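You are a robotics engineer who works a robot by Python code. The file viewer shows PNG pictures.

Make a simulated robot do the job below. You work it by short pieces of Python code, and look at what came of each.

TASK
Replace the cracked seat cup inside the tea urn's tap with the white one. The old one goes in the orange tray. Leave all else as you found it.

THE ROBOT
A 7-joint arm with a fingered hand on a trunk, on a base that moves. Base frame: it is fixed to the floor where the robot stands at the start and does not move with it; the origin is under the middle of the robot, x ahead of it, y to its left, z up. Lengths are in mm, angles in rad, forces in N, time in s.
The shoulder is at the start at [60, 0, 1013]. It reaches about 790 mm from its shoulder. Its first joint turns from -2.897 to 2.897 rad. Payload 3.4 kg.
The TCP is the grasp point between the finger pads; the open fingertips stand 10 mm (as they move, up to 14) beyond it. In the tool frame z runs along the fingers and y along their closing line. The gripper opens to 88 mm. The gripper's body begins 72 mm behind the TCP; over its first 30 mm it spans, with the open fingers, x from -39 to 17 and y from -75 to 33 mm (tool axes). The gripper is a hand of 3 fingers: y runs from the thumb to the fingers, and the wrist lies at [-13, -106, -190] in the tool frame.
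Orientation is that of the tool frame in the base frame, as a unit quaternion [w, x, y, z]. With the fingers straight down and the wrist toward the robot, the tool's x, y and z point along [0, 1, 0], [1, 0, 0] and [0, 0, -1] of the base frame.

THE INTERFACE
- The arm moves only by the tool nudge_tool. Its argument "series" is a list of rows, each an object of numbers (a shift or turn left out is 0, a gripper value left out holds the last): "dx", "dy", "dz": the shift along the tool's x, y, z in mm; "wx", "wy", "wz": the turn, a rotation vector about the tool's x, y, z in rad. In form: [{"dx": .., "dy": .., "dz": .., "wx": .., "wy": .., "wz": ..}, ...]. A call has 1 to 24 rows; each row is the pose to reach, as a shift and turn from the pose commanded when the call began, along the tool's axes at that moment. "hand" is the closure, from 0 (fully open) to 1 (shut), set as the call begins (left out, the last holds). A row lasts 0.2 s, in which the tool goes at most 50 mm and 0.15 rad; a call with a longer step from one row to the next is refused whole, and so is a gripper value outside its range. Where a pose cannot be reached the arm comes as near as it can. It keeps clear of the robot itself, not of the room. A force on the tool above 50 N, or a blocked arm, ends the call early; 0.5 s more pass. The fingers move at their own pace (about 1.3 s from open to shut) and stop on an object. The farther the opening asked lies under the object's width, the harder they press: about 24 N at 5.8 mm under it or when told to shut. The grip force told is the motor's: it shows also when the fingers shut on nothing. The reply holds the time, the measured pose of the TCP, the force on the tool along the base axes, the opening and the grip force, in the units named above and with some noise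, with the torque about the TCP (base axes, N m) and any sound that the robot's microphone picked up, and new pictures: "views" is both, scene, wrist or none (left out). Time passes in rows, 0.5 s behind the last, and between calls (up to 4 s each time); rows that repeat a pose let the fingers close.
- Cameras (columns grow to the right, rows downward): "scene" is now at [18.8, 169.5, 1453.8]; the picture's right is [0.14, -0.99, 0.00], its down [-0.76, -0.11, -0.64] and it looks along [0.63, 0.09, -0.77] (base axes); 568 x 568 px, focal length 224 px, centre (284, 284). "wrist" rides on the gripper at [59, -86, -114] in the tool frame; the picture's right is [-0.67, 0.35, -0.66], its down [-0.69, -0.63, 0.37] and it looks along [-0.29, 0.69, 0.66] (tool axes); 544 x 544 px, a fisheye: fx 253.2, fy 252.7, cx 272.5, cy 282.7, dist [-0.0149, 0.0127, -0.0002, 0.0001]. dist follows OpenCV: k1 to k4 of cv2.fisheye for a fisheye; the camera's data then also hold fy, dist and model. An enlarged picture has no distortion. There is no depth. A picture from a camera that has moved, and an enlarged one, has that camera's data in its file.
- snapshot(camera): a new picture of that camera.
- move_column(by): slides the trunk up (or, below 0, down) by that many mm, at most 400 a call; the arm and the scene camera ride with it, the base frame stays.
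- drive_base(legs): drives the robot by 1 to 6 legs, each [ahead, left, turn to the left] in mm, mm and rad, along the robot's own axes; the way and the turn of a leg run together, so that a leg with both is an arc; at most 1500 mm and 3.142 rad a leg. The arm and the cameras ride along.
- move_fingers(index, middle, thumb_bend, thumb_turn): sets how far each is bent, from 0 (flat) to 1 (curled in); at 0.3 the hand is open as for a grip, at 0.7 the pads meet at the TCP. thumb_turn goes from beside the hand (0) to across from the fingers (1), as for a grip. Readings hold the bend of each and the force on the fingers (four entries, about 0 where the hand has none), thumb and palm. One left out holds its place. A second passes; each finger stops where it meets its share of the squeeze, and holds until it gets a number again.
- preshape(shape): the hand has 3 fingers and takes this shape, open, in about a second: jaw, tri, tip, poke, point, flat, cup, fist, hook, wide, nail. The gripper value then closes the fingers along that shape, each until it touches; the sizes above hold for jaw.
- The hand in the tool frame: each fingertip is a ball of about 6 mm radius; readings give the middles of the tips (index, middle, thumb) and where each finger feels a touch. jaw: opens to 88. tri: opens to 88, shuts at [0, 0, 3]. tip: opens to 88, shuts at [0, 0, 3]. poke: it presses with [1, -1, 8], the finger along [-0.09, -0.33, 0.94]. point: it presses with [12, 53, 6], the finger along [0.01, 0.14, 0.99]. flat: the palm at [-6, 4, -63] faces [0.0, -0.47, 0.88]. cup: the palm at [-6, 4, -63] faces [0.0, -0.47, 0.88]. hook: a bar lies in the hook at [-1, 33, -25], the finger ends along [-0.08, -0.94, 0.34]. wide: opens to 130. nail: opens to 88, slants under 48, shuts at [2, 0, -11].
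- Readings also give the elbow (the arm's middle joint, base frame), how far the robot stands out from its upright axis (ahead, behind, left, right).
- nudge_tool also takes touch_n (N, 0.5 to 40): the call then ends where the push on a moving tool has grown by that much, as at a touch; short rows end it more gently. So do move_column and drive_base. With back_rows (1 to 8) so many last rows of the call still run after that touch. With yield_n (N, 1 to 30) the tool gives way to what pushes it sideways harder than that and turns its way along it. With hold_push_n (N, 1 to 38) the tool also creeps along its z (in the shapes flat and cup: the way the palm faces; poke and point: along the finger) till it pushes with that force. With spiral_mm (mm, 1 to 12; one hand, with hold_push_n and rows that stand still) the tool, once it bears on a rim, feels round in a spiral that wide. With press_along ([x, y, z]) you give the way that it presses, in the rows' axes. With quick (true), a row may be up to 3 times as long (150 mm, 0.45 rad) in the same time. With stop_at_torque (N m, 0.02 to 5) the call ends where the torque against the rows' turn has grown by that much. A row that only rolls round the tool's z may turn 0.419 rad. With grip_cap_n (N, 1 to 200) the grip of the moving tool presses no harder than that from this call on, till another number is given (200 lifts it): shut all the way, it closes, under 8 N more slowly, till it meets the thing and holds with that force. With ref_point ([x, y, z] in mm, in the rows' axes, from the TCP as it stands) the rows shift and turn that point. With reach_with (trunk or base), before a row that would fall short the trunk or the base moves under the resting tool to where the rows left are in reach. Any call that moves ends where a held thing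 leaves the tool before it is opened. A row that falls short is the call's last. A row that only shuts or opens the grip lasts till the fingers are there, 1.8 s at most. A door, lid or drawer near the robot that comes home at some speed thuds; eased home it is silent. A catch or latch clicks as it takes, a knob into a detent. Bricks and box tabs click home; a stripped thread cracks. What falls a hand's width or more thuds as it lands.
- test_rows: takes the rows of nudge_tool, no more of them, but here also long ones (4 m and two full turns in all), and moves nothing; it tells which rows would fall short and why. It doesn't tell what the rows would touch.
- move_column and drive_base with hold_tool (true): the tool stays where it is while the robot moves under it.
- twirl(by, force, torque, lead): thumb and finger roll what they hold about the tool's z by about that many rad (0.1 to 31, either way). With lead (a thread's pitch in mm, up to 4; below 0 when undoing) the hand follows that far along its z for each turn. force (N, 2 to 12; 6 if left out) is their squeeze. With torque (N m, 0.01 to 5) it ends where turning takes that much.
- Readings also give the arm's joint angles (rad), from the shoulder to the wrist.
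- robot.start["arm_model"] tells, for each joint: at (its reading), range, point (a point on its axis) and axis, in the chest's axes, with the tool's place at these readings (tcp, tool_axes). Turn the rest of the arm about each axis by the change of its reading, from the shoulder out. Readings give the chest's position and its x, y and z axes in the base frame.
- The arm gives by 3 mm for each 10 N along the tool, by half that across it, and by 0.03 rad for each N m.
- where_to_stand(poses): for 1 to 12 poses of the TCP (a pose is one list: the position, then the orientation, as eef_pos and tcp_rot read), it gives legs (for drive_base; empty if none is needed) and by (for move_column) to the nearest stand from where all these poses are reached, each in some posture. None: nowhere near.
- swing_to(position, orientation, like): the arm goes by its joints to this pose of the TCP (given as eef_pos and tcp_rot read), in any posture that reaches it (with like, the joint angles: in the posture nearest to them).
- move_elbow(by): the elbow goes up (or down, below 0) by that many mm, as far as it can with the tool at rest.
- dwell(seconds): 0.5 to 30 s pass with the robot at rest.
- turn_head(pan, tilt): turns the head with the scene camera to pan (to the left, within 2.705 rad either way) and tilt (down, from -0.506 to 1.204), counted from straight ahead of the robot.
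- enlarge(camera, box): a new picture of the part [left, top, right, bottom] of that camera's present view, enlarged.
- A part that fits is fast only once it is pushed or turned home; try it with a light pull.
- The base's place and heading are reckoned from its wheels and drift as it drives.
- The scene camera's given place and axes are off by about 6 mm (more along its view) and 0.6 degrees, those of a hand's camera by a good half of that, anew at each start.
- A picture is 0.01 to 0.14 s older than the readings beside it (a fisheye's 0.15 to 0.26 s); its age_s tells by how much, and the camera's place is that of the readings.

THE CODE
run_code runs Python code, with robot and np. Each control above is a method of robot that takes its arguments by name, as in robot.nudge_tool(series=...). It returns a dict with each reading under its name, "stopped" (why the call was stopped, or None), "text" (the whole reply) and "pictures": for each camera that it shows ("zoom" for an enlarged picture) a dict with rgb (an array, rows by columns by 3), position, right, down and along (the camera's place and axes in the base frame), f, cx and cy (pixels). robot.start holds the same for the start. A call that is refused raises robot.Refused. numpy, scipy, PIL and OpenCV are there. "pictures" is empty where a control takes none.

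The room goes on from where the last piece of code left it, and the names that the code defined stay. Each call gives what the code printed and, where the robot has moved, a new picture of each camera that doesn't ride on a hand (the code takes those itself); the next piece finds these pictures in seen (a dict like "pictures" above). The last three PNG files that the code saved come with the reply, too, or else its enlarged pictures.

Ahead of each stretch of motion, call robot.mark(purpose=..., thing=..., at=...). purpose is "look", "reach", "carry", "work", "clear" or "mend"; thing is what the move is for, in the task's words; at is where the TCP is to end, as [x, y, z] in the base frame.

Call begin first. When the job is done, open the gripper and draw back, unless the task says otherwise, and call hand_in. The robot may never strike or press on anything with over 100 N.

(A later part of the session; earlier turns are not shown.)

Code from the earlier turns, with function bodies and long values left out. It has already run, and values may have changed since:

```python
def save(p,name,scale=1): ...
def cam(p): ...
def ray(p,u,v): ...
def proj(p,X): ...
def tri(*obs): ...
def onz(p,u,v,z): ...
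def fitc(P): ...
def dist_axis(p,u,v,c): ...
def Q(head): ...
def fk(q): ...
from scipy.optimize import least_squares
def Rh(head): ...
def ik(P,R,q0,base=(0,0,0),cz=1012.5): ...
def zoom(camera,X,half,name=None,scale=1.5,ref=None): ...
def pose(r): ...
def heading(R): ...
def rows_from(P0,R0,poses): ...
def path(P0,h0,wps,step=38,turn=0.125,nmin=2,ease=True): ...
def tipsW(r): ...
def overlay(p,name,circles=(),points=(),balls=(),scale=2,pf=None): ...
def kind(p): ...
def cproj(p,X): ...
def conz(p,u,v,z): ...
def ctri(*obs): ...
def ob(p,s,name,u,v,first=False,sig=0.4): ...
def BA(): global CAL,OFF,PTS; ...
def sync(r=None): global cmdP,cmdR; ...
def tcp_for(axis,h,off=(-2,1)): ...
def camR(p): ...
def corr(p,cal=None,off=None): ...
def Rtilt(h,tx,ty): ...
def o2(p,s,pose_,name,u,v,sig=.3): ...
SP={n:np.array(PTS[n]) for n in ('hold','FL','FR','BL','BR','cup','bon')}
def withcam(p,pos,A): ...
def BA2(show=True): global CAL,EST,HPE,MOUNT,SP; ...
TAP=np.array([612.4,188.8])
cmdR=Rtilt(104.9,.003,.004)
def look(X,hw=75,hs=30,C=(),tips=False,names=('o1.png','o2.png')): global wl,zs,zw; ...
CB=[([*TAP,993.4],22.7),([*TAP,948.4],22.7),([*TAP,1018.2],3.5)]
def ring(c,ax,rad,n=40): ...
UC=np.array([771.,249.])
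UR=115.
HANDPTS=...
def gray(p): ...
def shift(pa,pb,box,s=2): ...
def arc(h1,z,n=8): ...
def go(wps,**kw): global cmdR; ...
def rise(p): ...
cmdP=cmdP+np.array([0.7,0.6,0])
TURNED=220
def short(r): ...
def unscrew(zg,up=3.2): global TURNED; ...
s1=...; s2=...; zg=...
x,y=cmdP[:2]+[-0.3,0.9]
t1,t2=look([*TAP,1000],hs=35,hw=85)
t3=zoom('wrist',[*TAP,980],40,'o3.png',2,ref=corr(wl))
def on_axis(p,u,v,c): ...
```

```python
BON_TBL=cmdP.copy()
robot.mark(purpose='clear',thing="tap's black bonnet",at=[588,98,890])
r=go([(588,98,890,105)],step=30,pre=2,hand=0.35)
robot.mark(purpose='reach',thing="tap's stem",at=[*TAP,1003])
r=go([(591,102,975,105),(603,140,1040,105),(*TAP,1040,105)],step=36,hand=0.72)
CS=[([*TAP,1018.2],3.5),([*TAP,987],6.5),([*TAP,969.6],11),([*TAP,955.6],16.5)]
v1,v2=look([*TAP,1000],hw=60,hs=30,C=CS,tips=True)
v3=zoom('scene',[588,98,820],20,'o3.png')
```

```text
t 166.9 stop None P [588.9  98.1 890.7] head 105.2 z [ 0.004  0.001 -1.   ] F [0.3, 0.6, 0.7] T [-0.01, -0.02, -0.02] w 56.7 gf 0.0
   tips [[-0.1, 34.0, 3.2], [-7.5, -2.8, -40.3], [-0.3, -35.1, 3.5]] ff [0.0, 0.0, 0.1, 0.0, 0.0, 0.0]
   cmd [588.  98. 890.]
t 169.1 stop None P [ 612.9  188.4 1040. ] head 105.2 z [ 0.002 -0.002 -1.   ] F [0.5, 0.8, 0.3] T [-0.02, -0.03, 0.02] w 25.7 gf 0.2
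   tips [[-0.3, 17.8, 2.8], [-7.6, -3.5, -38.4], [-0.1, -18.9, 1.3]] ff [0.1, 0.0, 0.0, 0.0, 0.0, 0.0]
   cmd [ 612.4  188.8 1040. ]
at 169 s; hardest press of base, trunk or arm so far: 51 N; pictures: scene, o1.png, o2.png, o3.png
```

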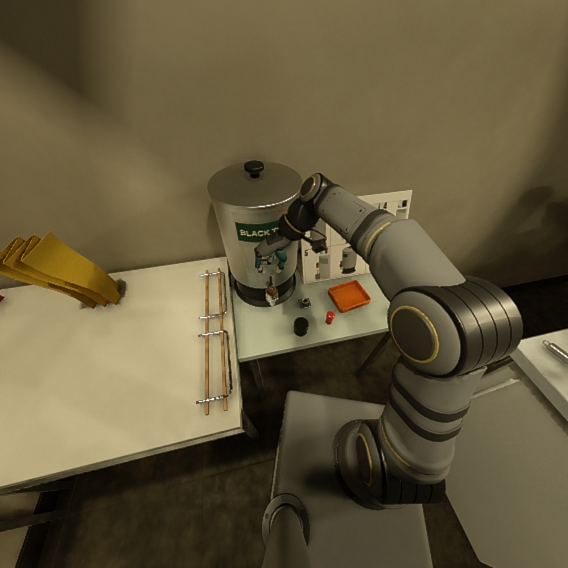

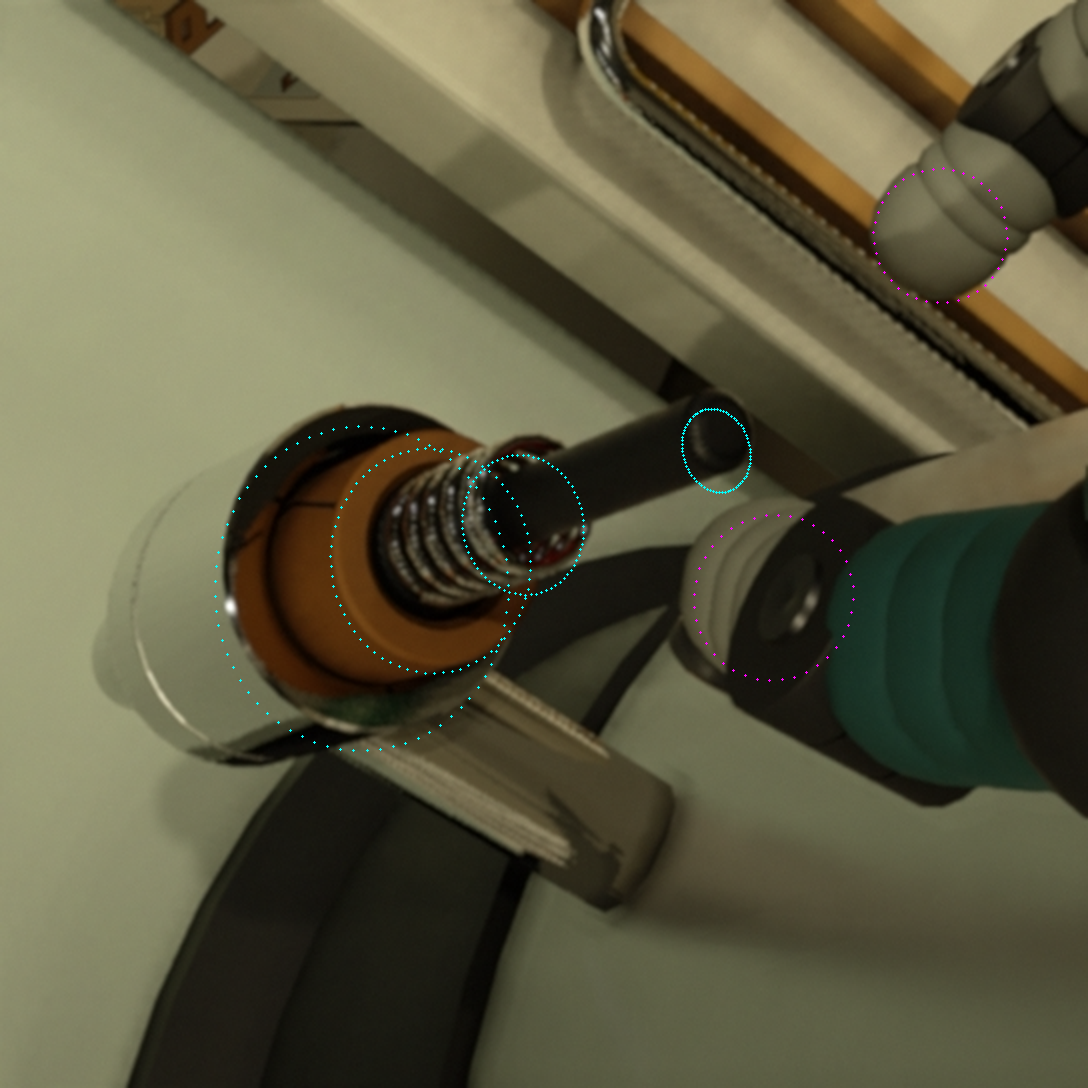

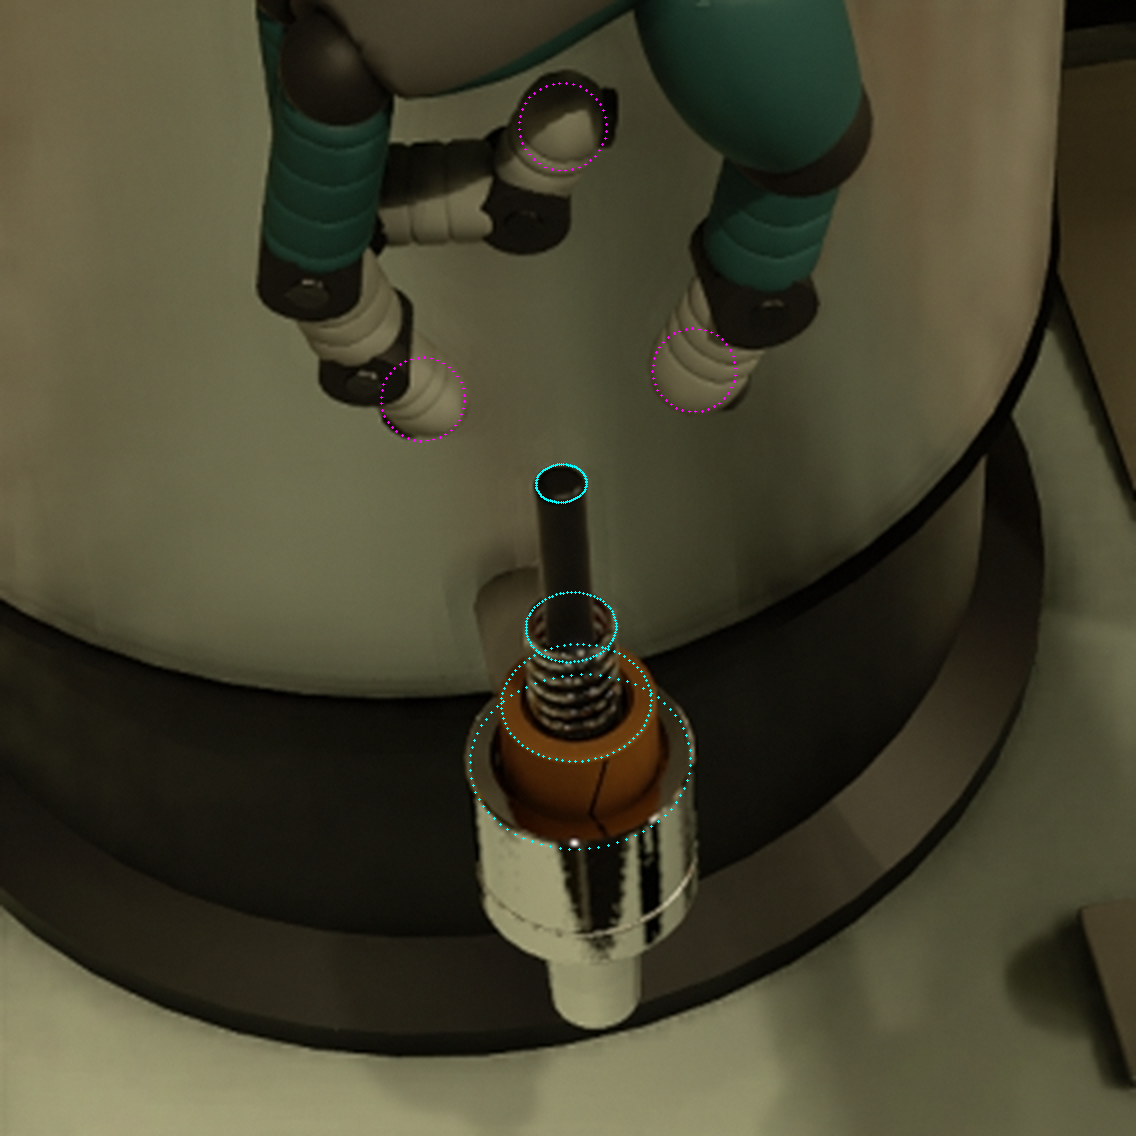

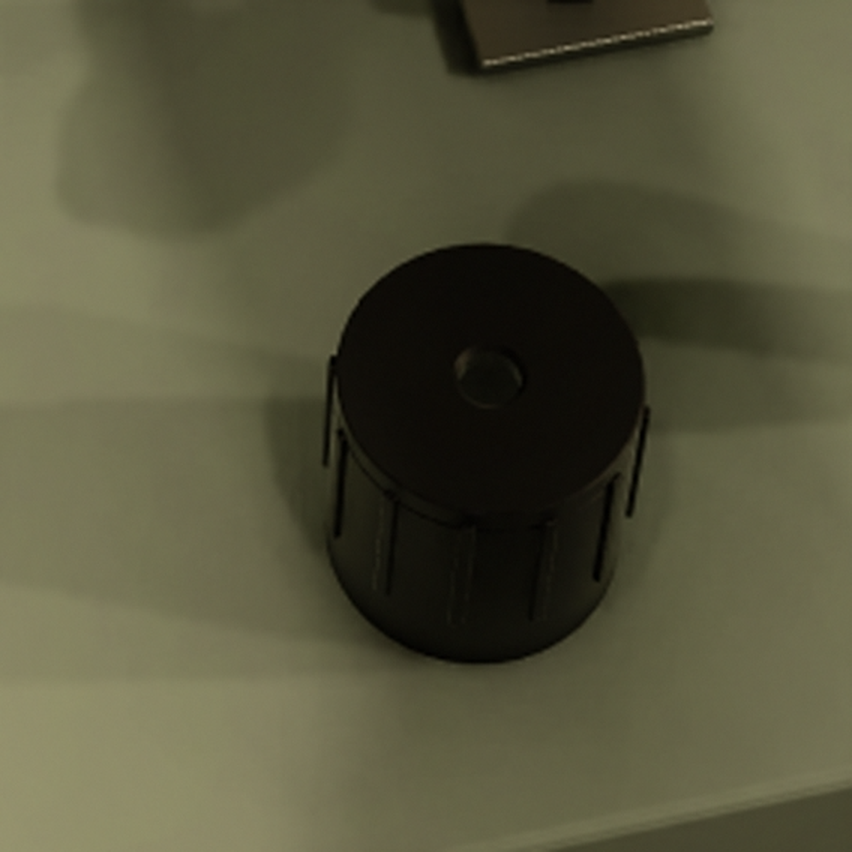

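```python
def handoff(pw,ps,wobs,sobs,s=2):
    """wobs: (static point, du,dv actual-model) in the wrist zoom; sobs: (tool point, du,dv) in the scene zoom"""
    P,R=pw['tool']
    def f(d):
        res=[]
        for X,du,dv in wobs:
            k=np.linalg.norm(np.array(X)-corr(pw)['position'])/pw['f']
            res+=list((cproj(pw,np.array(X)-d)-cproj(pw,X)-np.array([du,dv])/s)*k)
        for Xt,du,dv in sobs:
            X=P+R@np.array(Xt); k=np.linalg.norm(X-ps['position'])/ps['f']
            res+=list((cproj(ps,X+d)-cproj(ps,X)-np.array([du,dv])/s)*k)
        return np.r_[res,d*0.1]
    sol=least_squares(f,np.zeros(3)); print('true-cmd',np.round(sol.x,2),'res',np.round(sol.fun[:-3],2)); return sol.x
d=handoff(v1,v2,[([*TAP,1018.2],2,-21),([*TAP,955.6],8,-19)],[([0,18,3],0,-3),([0,-19,2],2,0)])
cmdP=cmdP+d
robot.mark(purpose='reach',thing="tap's stem",at=[*TAP,1003])
r=go([(*TAP,1020,105),(*TAP,1003,105)],step=14)
w1_,w2_=look([*TAP,995],hw=60,hs=30,C=CS,tips=True)
```

```text
true-cmd [ 1.58 -0.17 -1.79] res [ 0.08 -0.02 -0.87  0.32  0.61  0.48  0.19  0.1 ]
t 170.5 stop None P [ 611.6  189.2 1004.9] head 105.2 z [ 0.002 -0.002 -1.   ] F [-0.1, 0.4, 0.0] T [-0.01, -0.03, -0.01] w 25.7 gf 0.0
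   tips [[-0.3, 17.8, 2.8], [-7.6, -3.5, -38.4], [-0.1, -18.9, 1.3]] ff [0.0, 0.1, 0.1, 0.1, 0.0, 0.1]
   cmd [ 612.4  188.8 1003. ]
at 170 s; hardest press of base, trunk or arm so far: 51 N; pictures: scene, o1.png, o2.png
```

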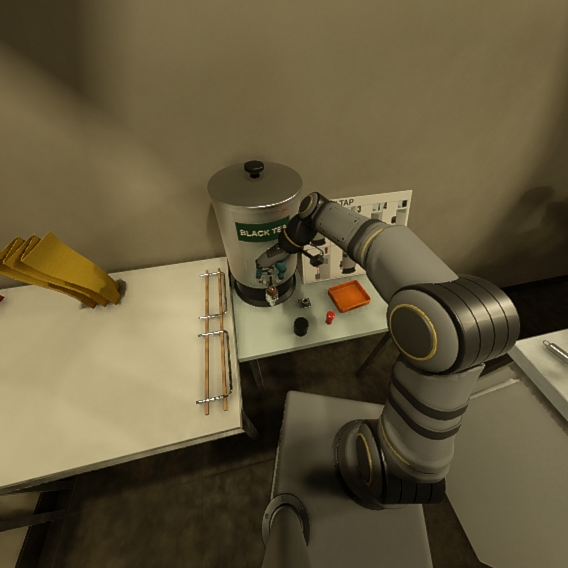

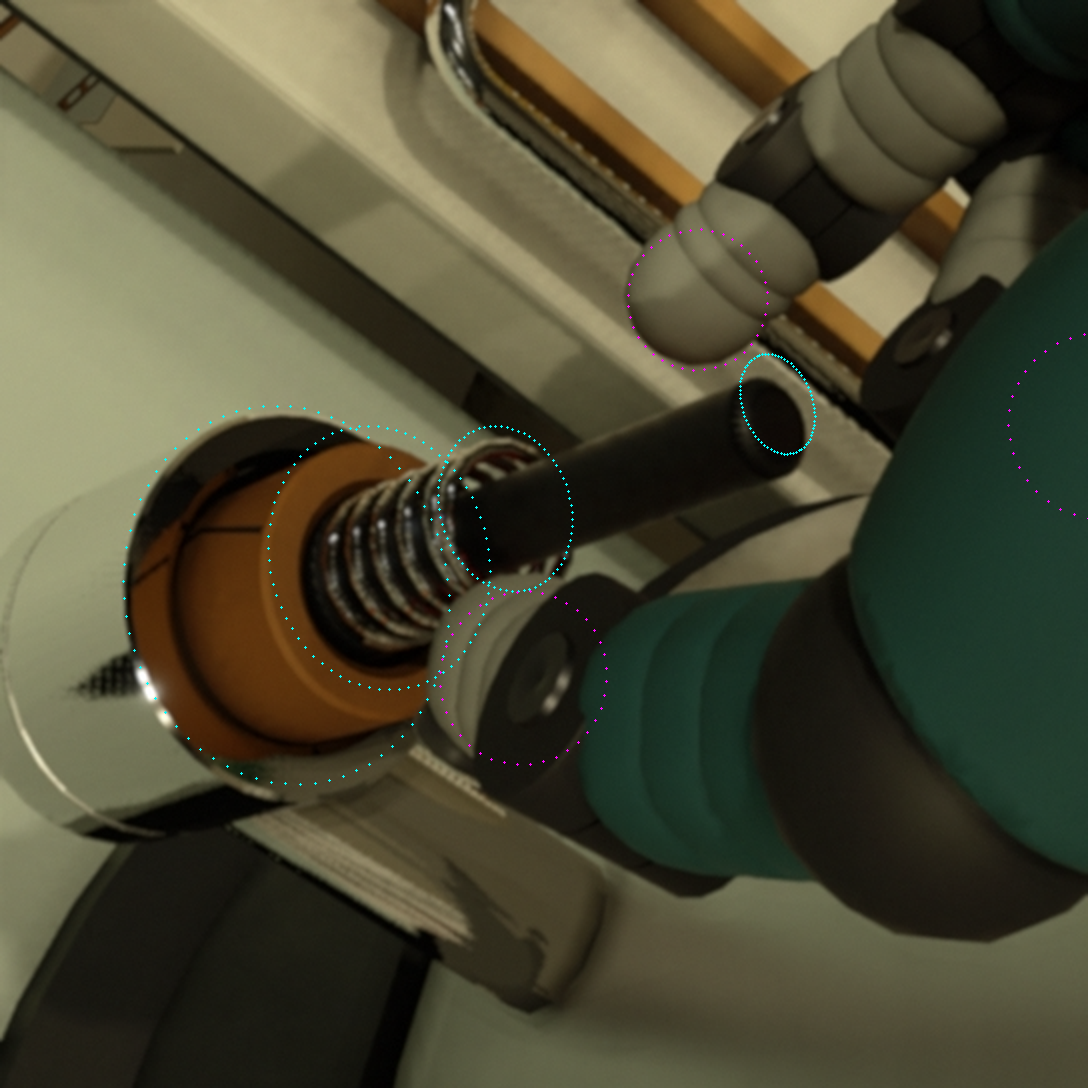

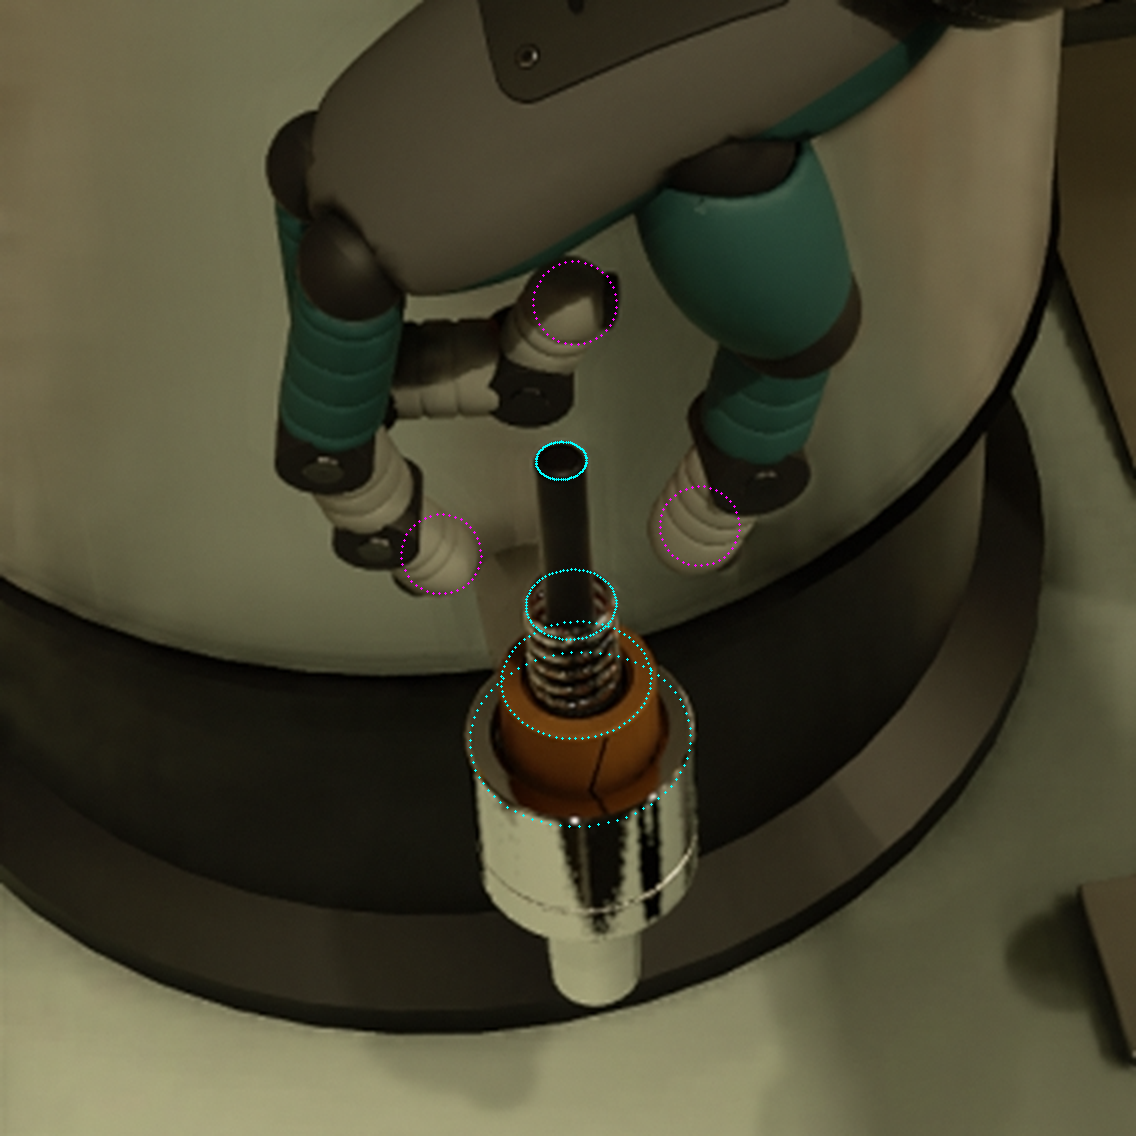

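```python
d=handoff(w1_,w2_,[([*TAP,1018.2],-7,23),([*TAP,955.6],2,12)],[([0,18,3],-2,-1),([0,-19,2],-4,2)])
cmdP=cmdP+d
robot.mark(purpose='reach',thing="tap's stem",at=[*TAP,1003])
r=go([(*TAP,1003,105)],nmin=1,ease=False,hold=6,hand=1.0,grip_cap_n=7)
x1,x2=look([*TAP,995],hw=60,hs=30,C=CS,tips=False)
```

```text
true-cmd [-1.21  0.1   1.3 ] res [ 0.23 -0.21 -0.24  0.24 -0.15  0.21  0.24 -0.23]
t 172.5 stop None P [ 612.5  188.3 1003.3] head 105.2 z [ 0.002 -0.002 -1.   ] F [0.4, -0.1, 0.1] T [-0.01, 0.0, -0.05] w 5.3 gf 7.2
   tips [[1.3, 7.6, 2.7], [-6.9, -2.3, -43.0], [-0.3, -7.9, 1.9]] ff [5.8, 0.0, 0.0, 0.0, 5.9, 0.0]
    ['mean force: [0.11, -0.09, 0.03]', 'touch: [[0.7, 3.0, 3.9], -, [-0.4, -3.8, 1.9]]']
   cmd [ 612.4  188.8 1003. ]
at 172 s; hardest press of base, trunk or arm so far: 51 N; pictures: scene, o1.png, o2.png
```

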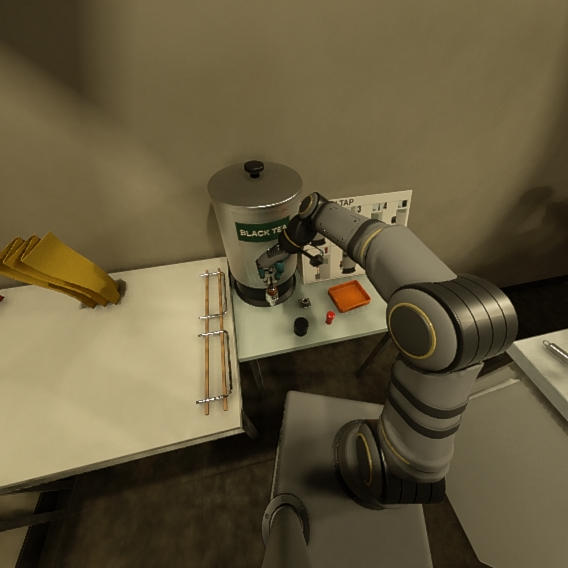

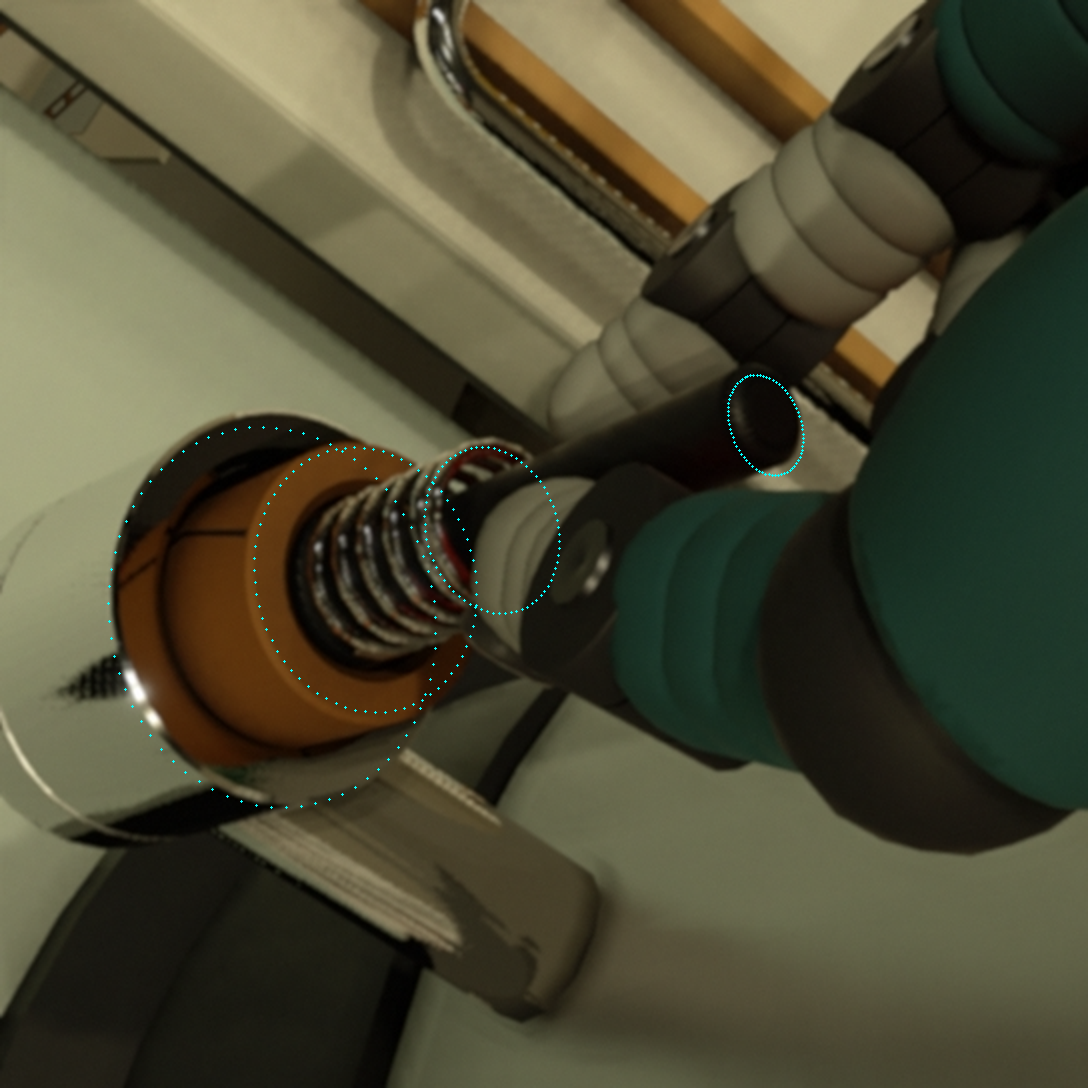

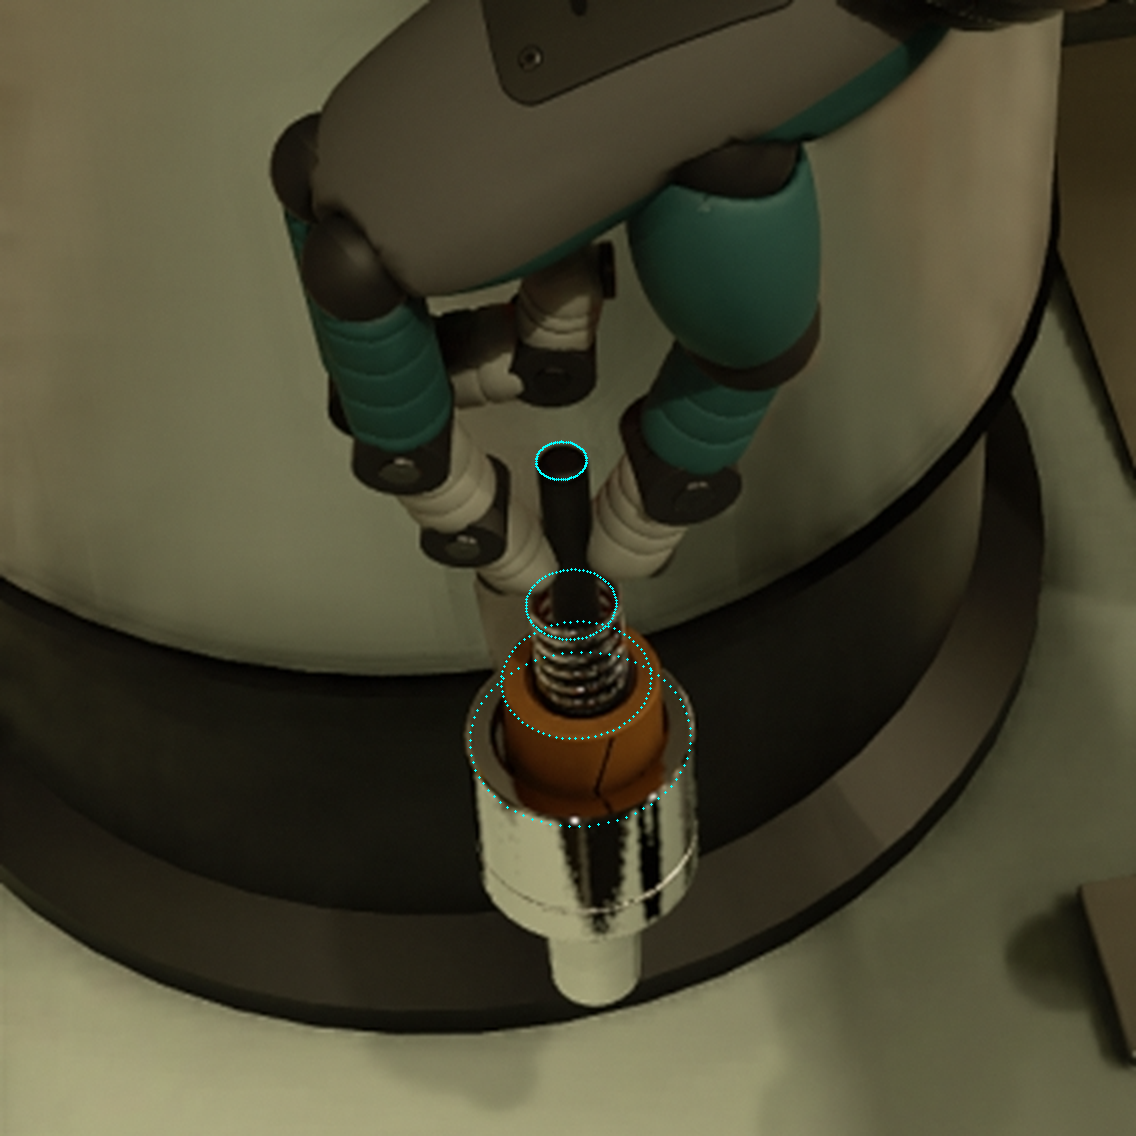

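```python
robot.mark(purpose='carry',thing="tap's stem",at=[*SP['hold'][:2],860])
r=go([(*TAP,1045,105)],step=4.5,ease=False,touch_n=4)
y1,y2=look([*TAP,1000],hw=60,hs=30,C=CS[2:],tips=False)
```

```text
t 175.0 stop None P [ 613.   188.  1044.1] head 105.2 z [ 0.004  0.001 -1.   ] F [0.6, 0.5, -0.2] T [0.0, 0.01, 0.02] w 5.4 gf 6.8
   tips [[1.3, 7.6, 2.7], [-6.5, -1.6, -48.1], [-0.3, -7.9, 1.9]] ff [5.9, 0.1, 0.0, 0.0, 5.9, 0.1]
    ['touch: [[1.1, 3.2, 2.7], -, [-0.5, -4.1, 2.1]]']
   cmd [ 612.4  188.8 1045. ]
at 175 s; hardest press of base, trunk or arm so far: 51 N; pictures: scene, o1.png, o2.png
```

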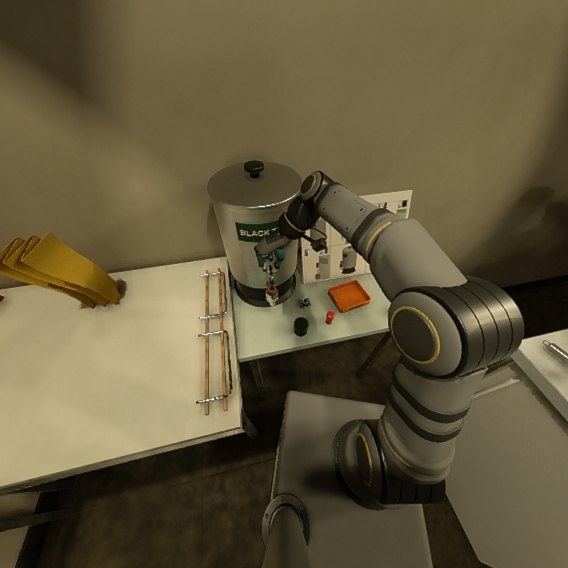

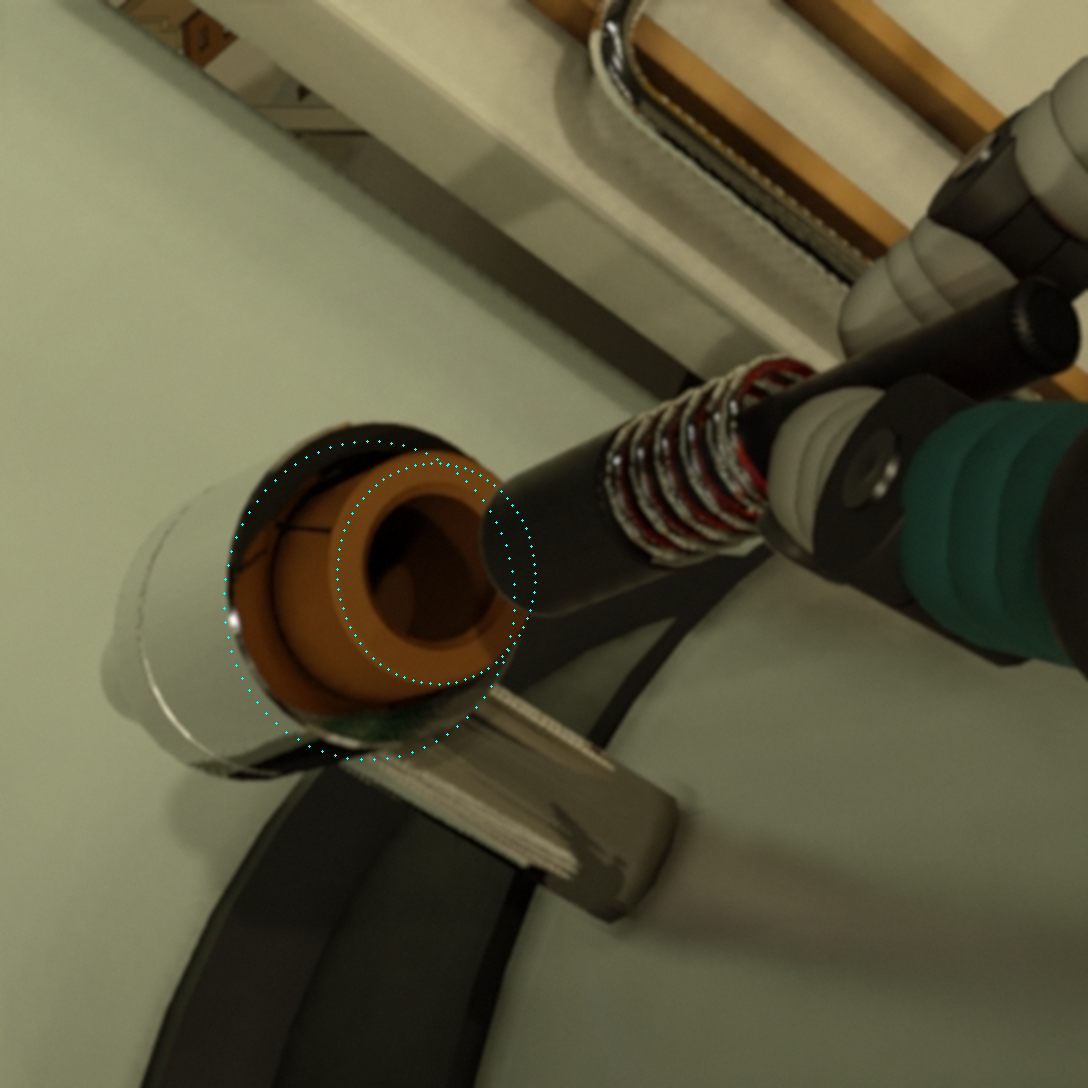

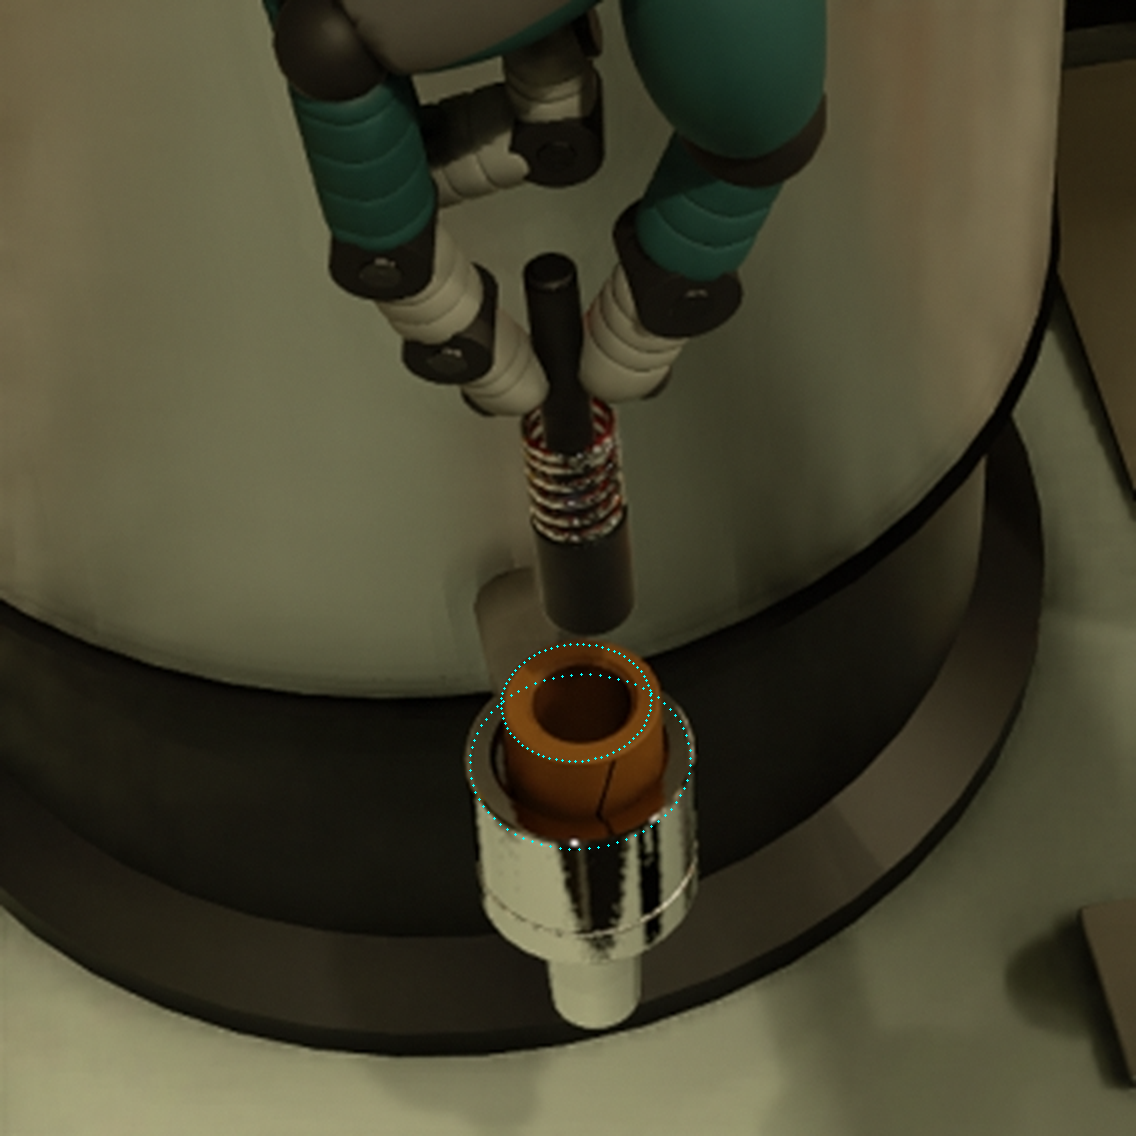

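```python
d=handoff(y1,y2,[([*TAP,955.6],5,-15)],[([1,7.6,2.7],0,0)][:0])
def tooled(p,d):
    q=dict(p); q['tool']=(p['tool'][0]+d,p['tool'][1]); return q
top,e=ctri((y2,550.5/2,272/2),(tooled(y1,d),1046/2,326/2)); bot,e2_=ctri((y2,587/2,598/2),(tooled(y1,d),541/2,543/2))
print(top,e,bot,e2_,np.linalg.norm(top-bot))
P,R=y1['tool']; P=P+d
print('tool',np.round(R.T@(top-P),1),np.round(R.T@(bot-P),1))
axd=(bot-top)/np.linalg.norm(bot-top); print('axis',axd)
HOLD=SP['hold']; print(HOLD)
ho=zoom('scene',HOLD,14,ref=corr(robot.snapshot(camera='scene')['pictures']['scene']))
overlay(ho,'o1.png',circles=[(HOLD,7.7),(HOLD,11.7)],pf=cproj)
overlay(tooled(y1,d),'o2.png',circles=[(top,3.5),(bot,6.7),(bot-axd*20,6.7)],pf=cproj); overlay(y2,'o3.png',circles=[(top,3.5),(bot,6.7),(bot-axd*20,6.7)],pf=cproj)
```

```text
true-cmd [ 0.92 -1.2  -0.43] res [-0.    0.01]
[ 612.7  188.4 1059.8] [0.0, 0.0] [613.9 186.2 991.5] [0.6, 0.6] 68.3459581833483
tool [  0.4   0.9 -15.2] [-0.2 -1.5 53.1]
axis [ 0.01755773 -0.03218917 -0.99932757]
[695.41339941  90.98397534 816.75986436]
at 175 s; hardest press of base, trunk or arm so far: 51 N; pictures: o1.png, o2.png, o3.png
```

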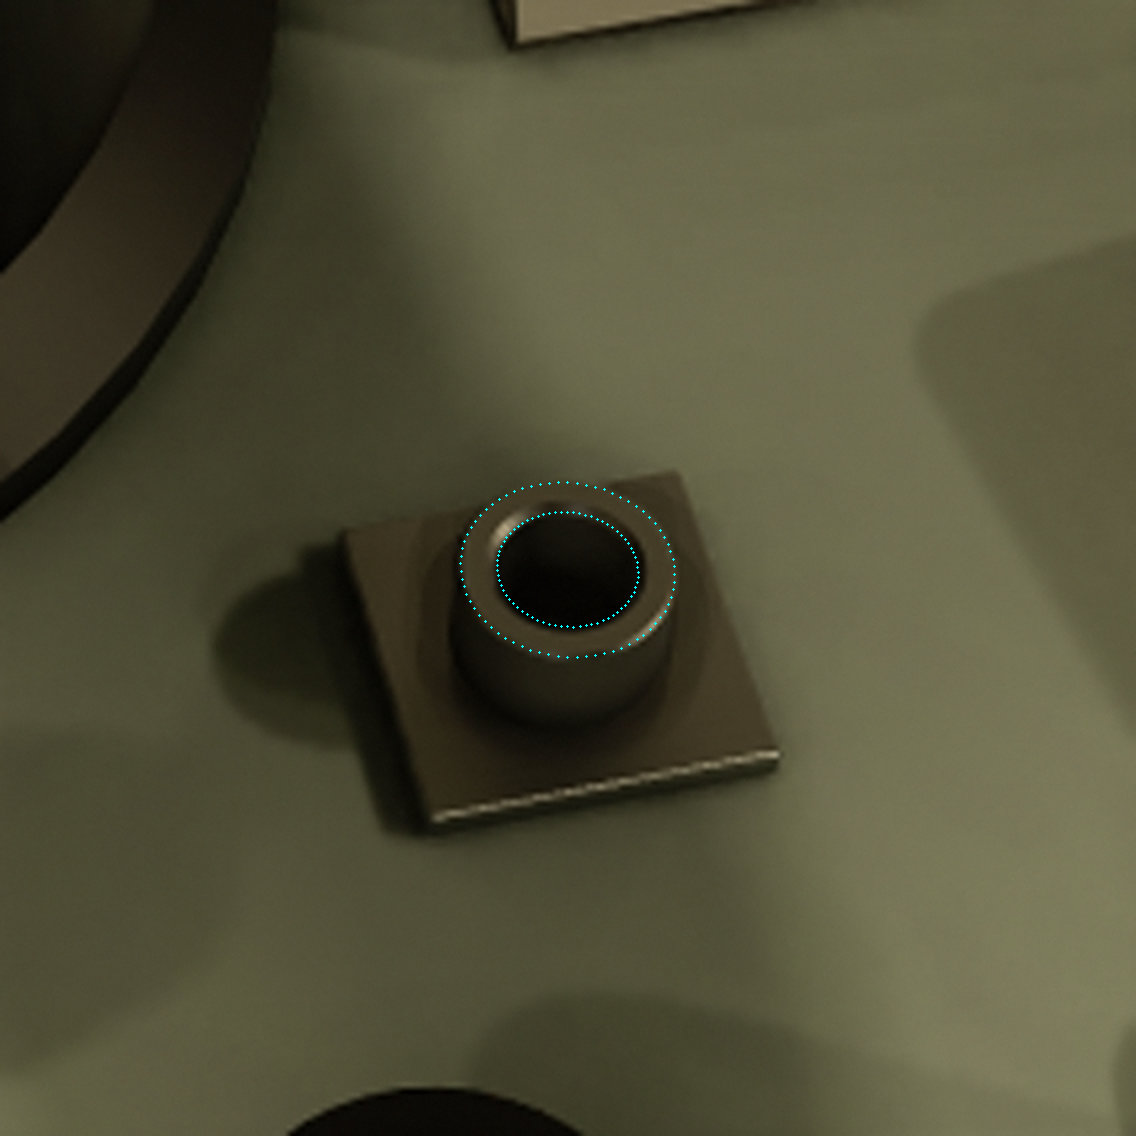

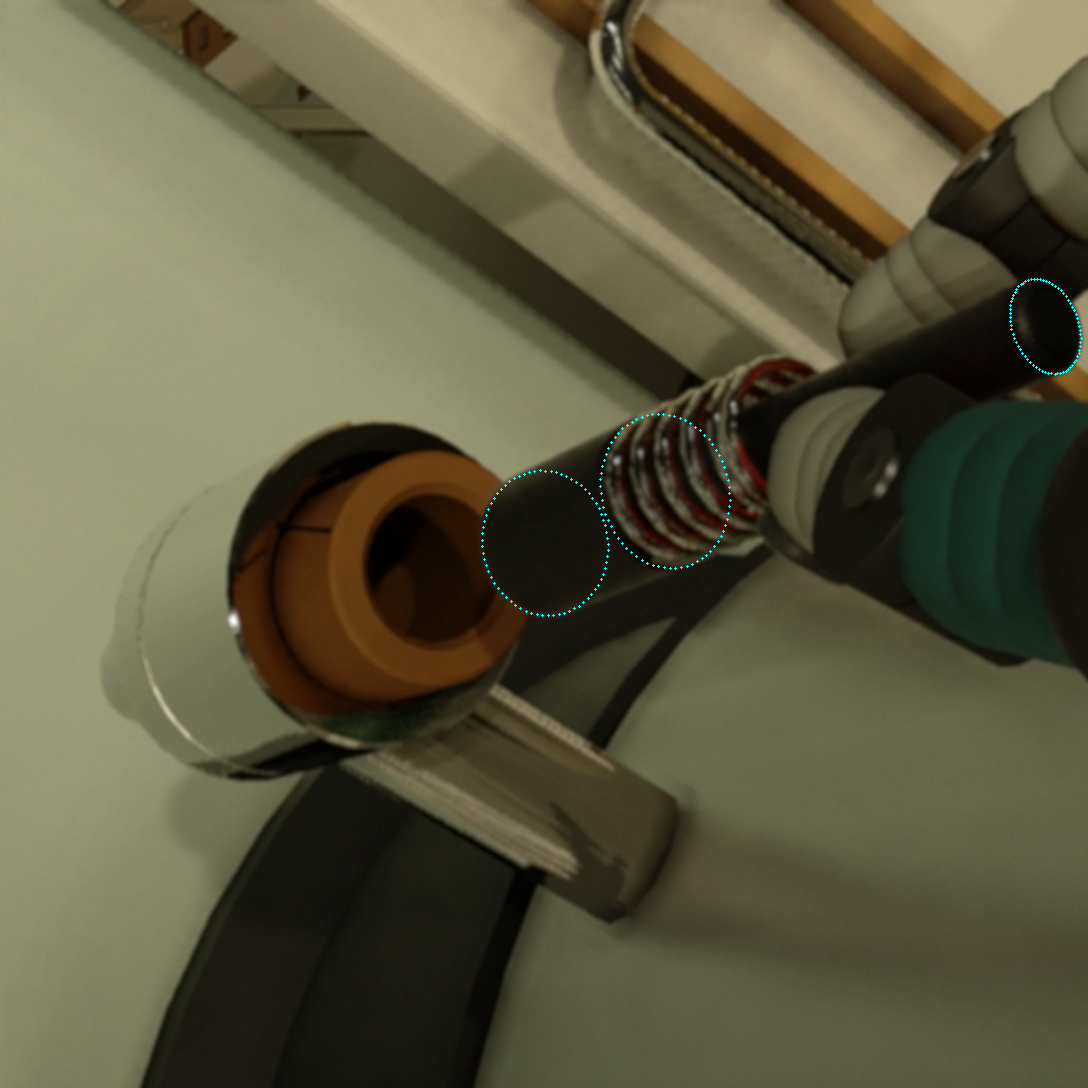

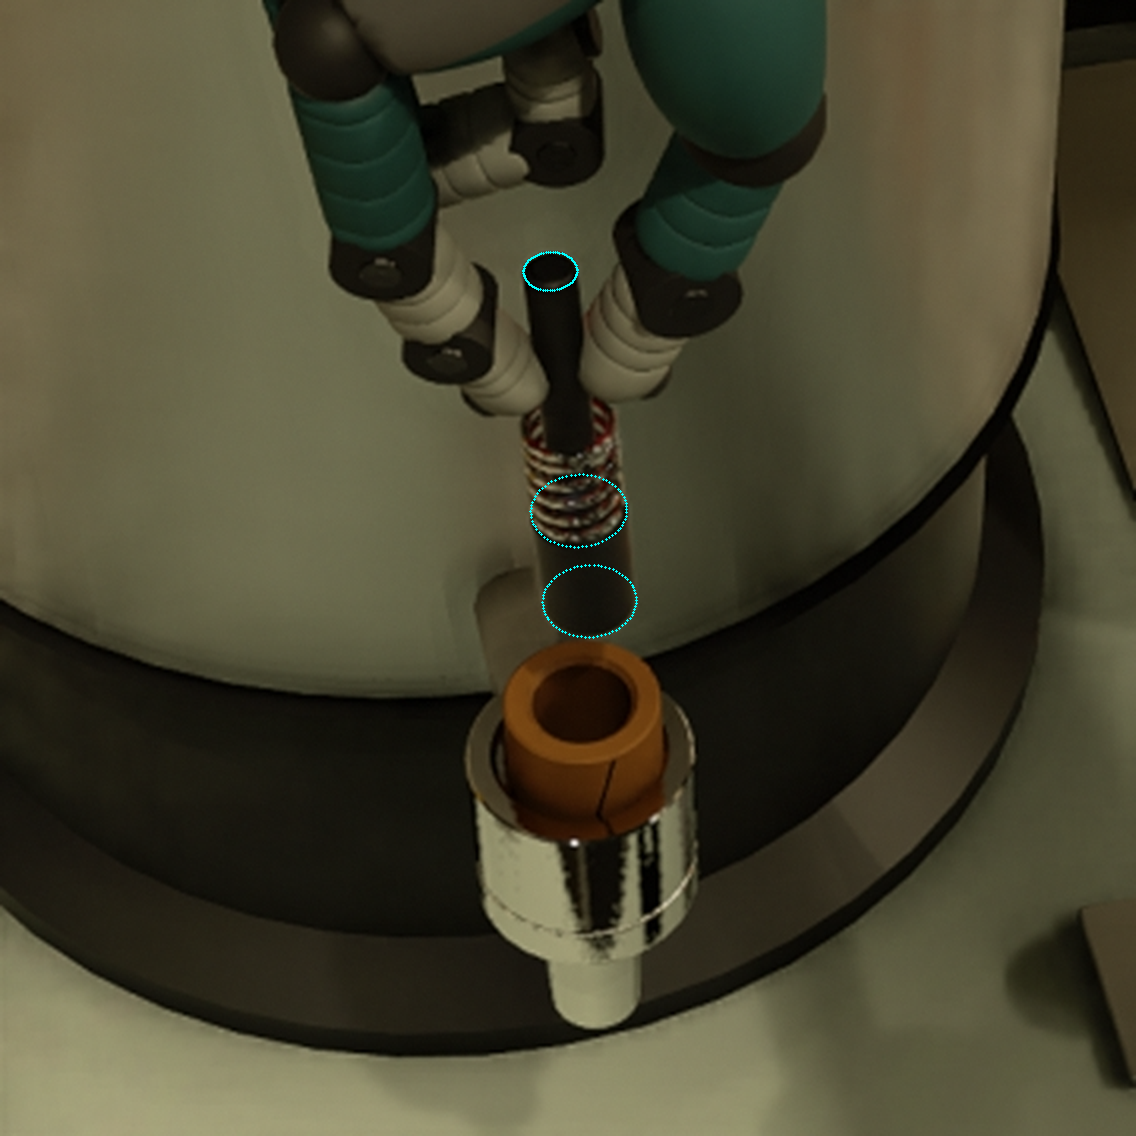

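```python
HANDPTS['knuckle']=np.array([[0,44,-30],[-7,42,-30],[7,42,-30],[-15,40,-25],[0,-45,-30]]); HANDPTS['body']=np.array([[-39,y,-85] for y in range(-60,34,10)]+[[-39,33,-80],[17,33,-80]])
def clear(wps,**kw):
    ps=path(cmdP,heading(cmdR),wps,**kw)
    print('rows',len(ps),'urn clearance',{k:round(min(float((np.linalg.norm((P+v@R.T)[:,:2]-UC,axis=1)).min()-UR) for P,R in ps),1) for k,v in HANDPTS.items()})
FOOT=np.array([-0.2,-1.5,53.])
x,y=tcp_for(HOLD,75,FOOT[:2]); print(x,y)
W=[(618,135,1040,97),(668,95,955,80),(x,y,905,75),(x,y,878,75)]
clear(W,step=32)
robot.mark(purpose='carry',thing="tap's stem",at=[x,y,857])
r=go(W,step=32)
def CF(): return [(cmdP+cmdR@FOOT,6.7),(HOLD,8),(HOLD,11.7)]
z1_,z2_=look(HOLD+[0,0,12],hw=40,hs=18,C=CF())
```

```text
695.608442807929 92.4846278867904
rows 10 urn clearance {'flange': 30.8, 'body': 17.0, 'knuckle': 15.8}
t 177.6 stop None P [695.2  92.5 878.2] head 74.9 z [ 0.     0.002 -1.   ] F [1.1, -0.9, -0.7] T [-0.02, -0.01, -0.04] w 5.4 gf 7.1
   tips [[1.3, 7.6, 2.7], [-6.5, -1.6, -48.1], [-0.3, -7.9, 1.9]] ff [6.0, 0.1, 0.1, 0.0, 5.9, 0.0]
    ['touch: [[1.1, 2.6, 3.1], -, [-0.1, -4.2, 2.3]]']
   cmd [695.6  92.5 878. ]
at 178 s; hardest press of base, trunk or arm so far: 51 N; pictures: scene, o1.png, o2.png
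```

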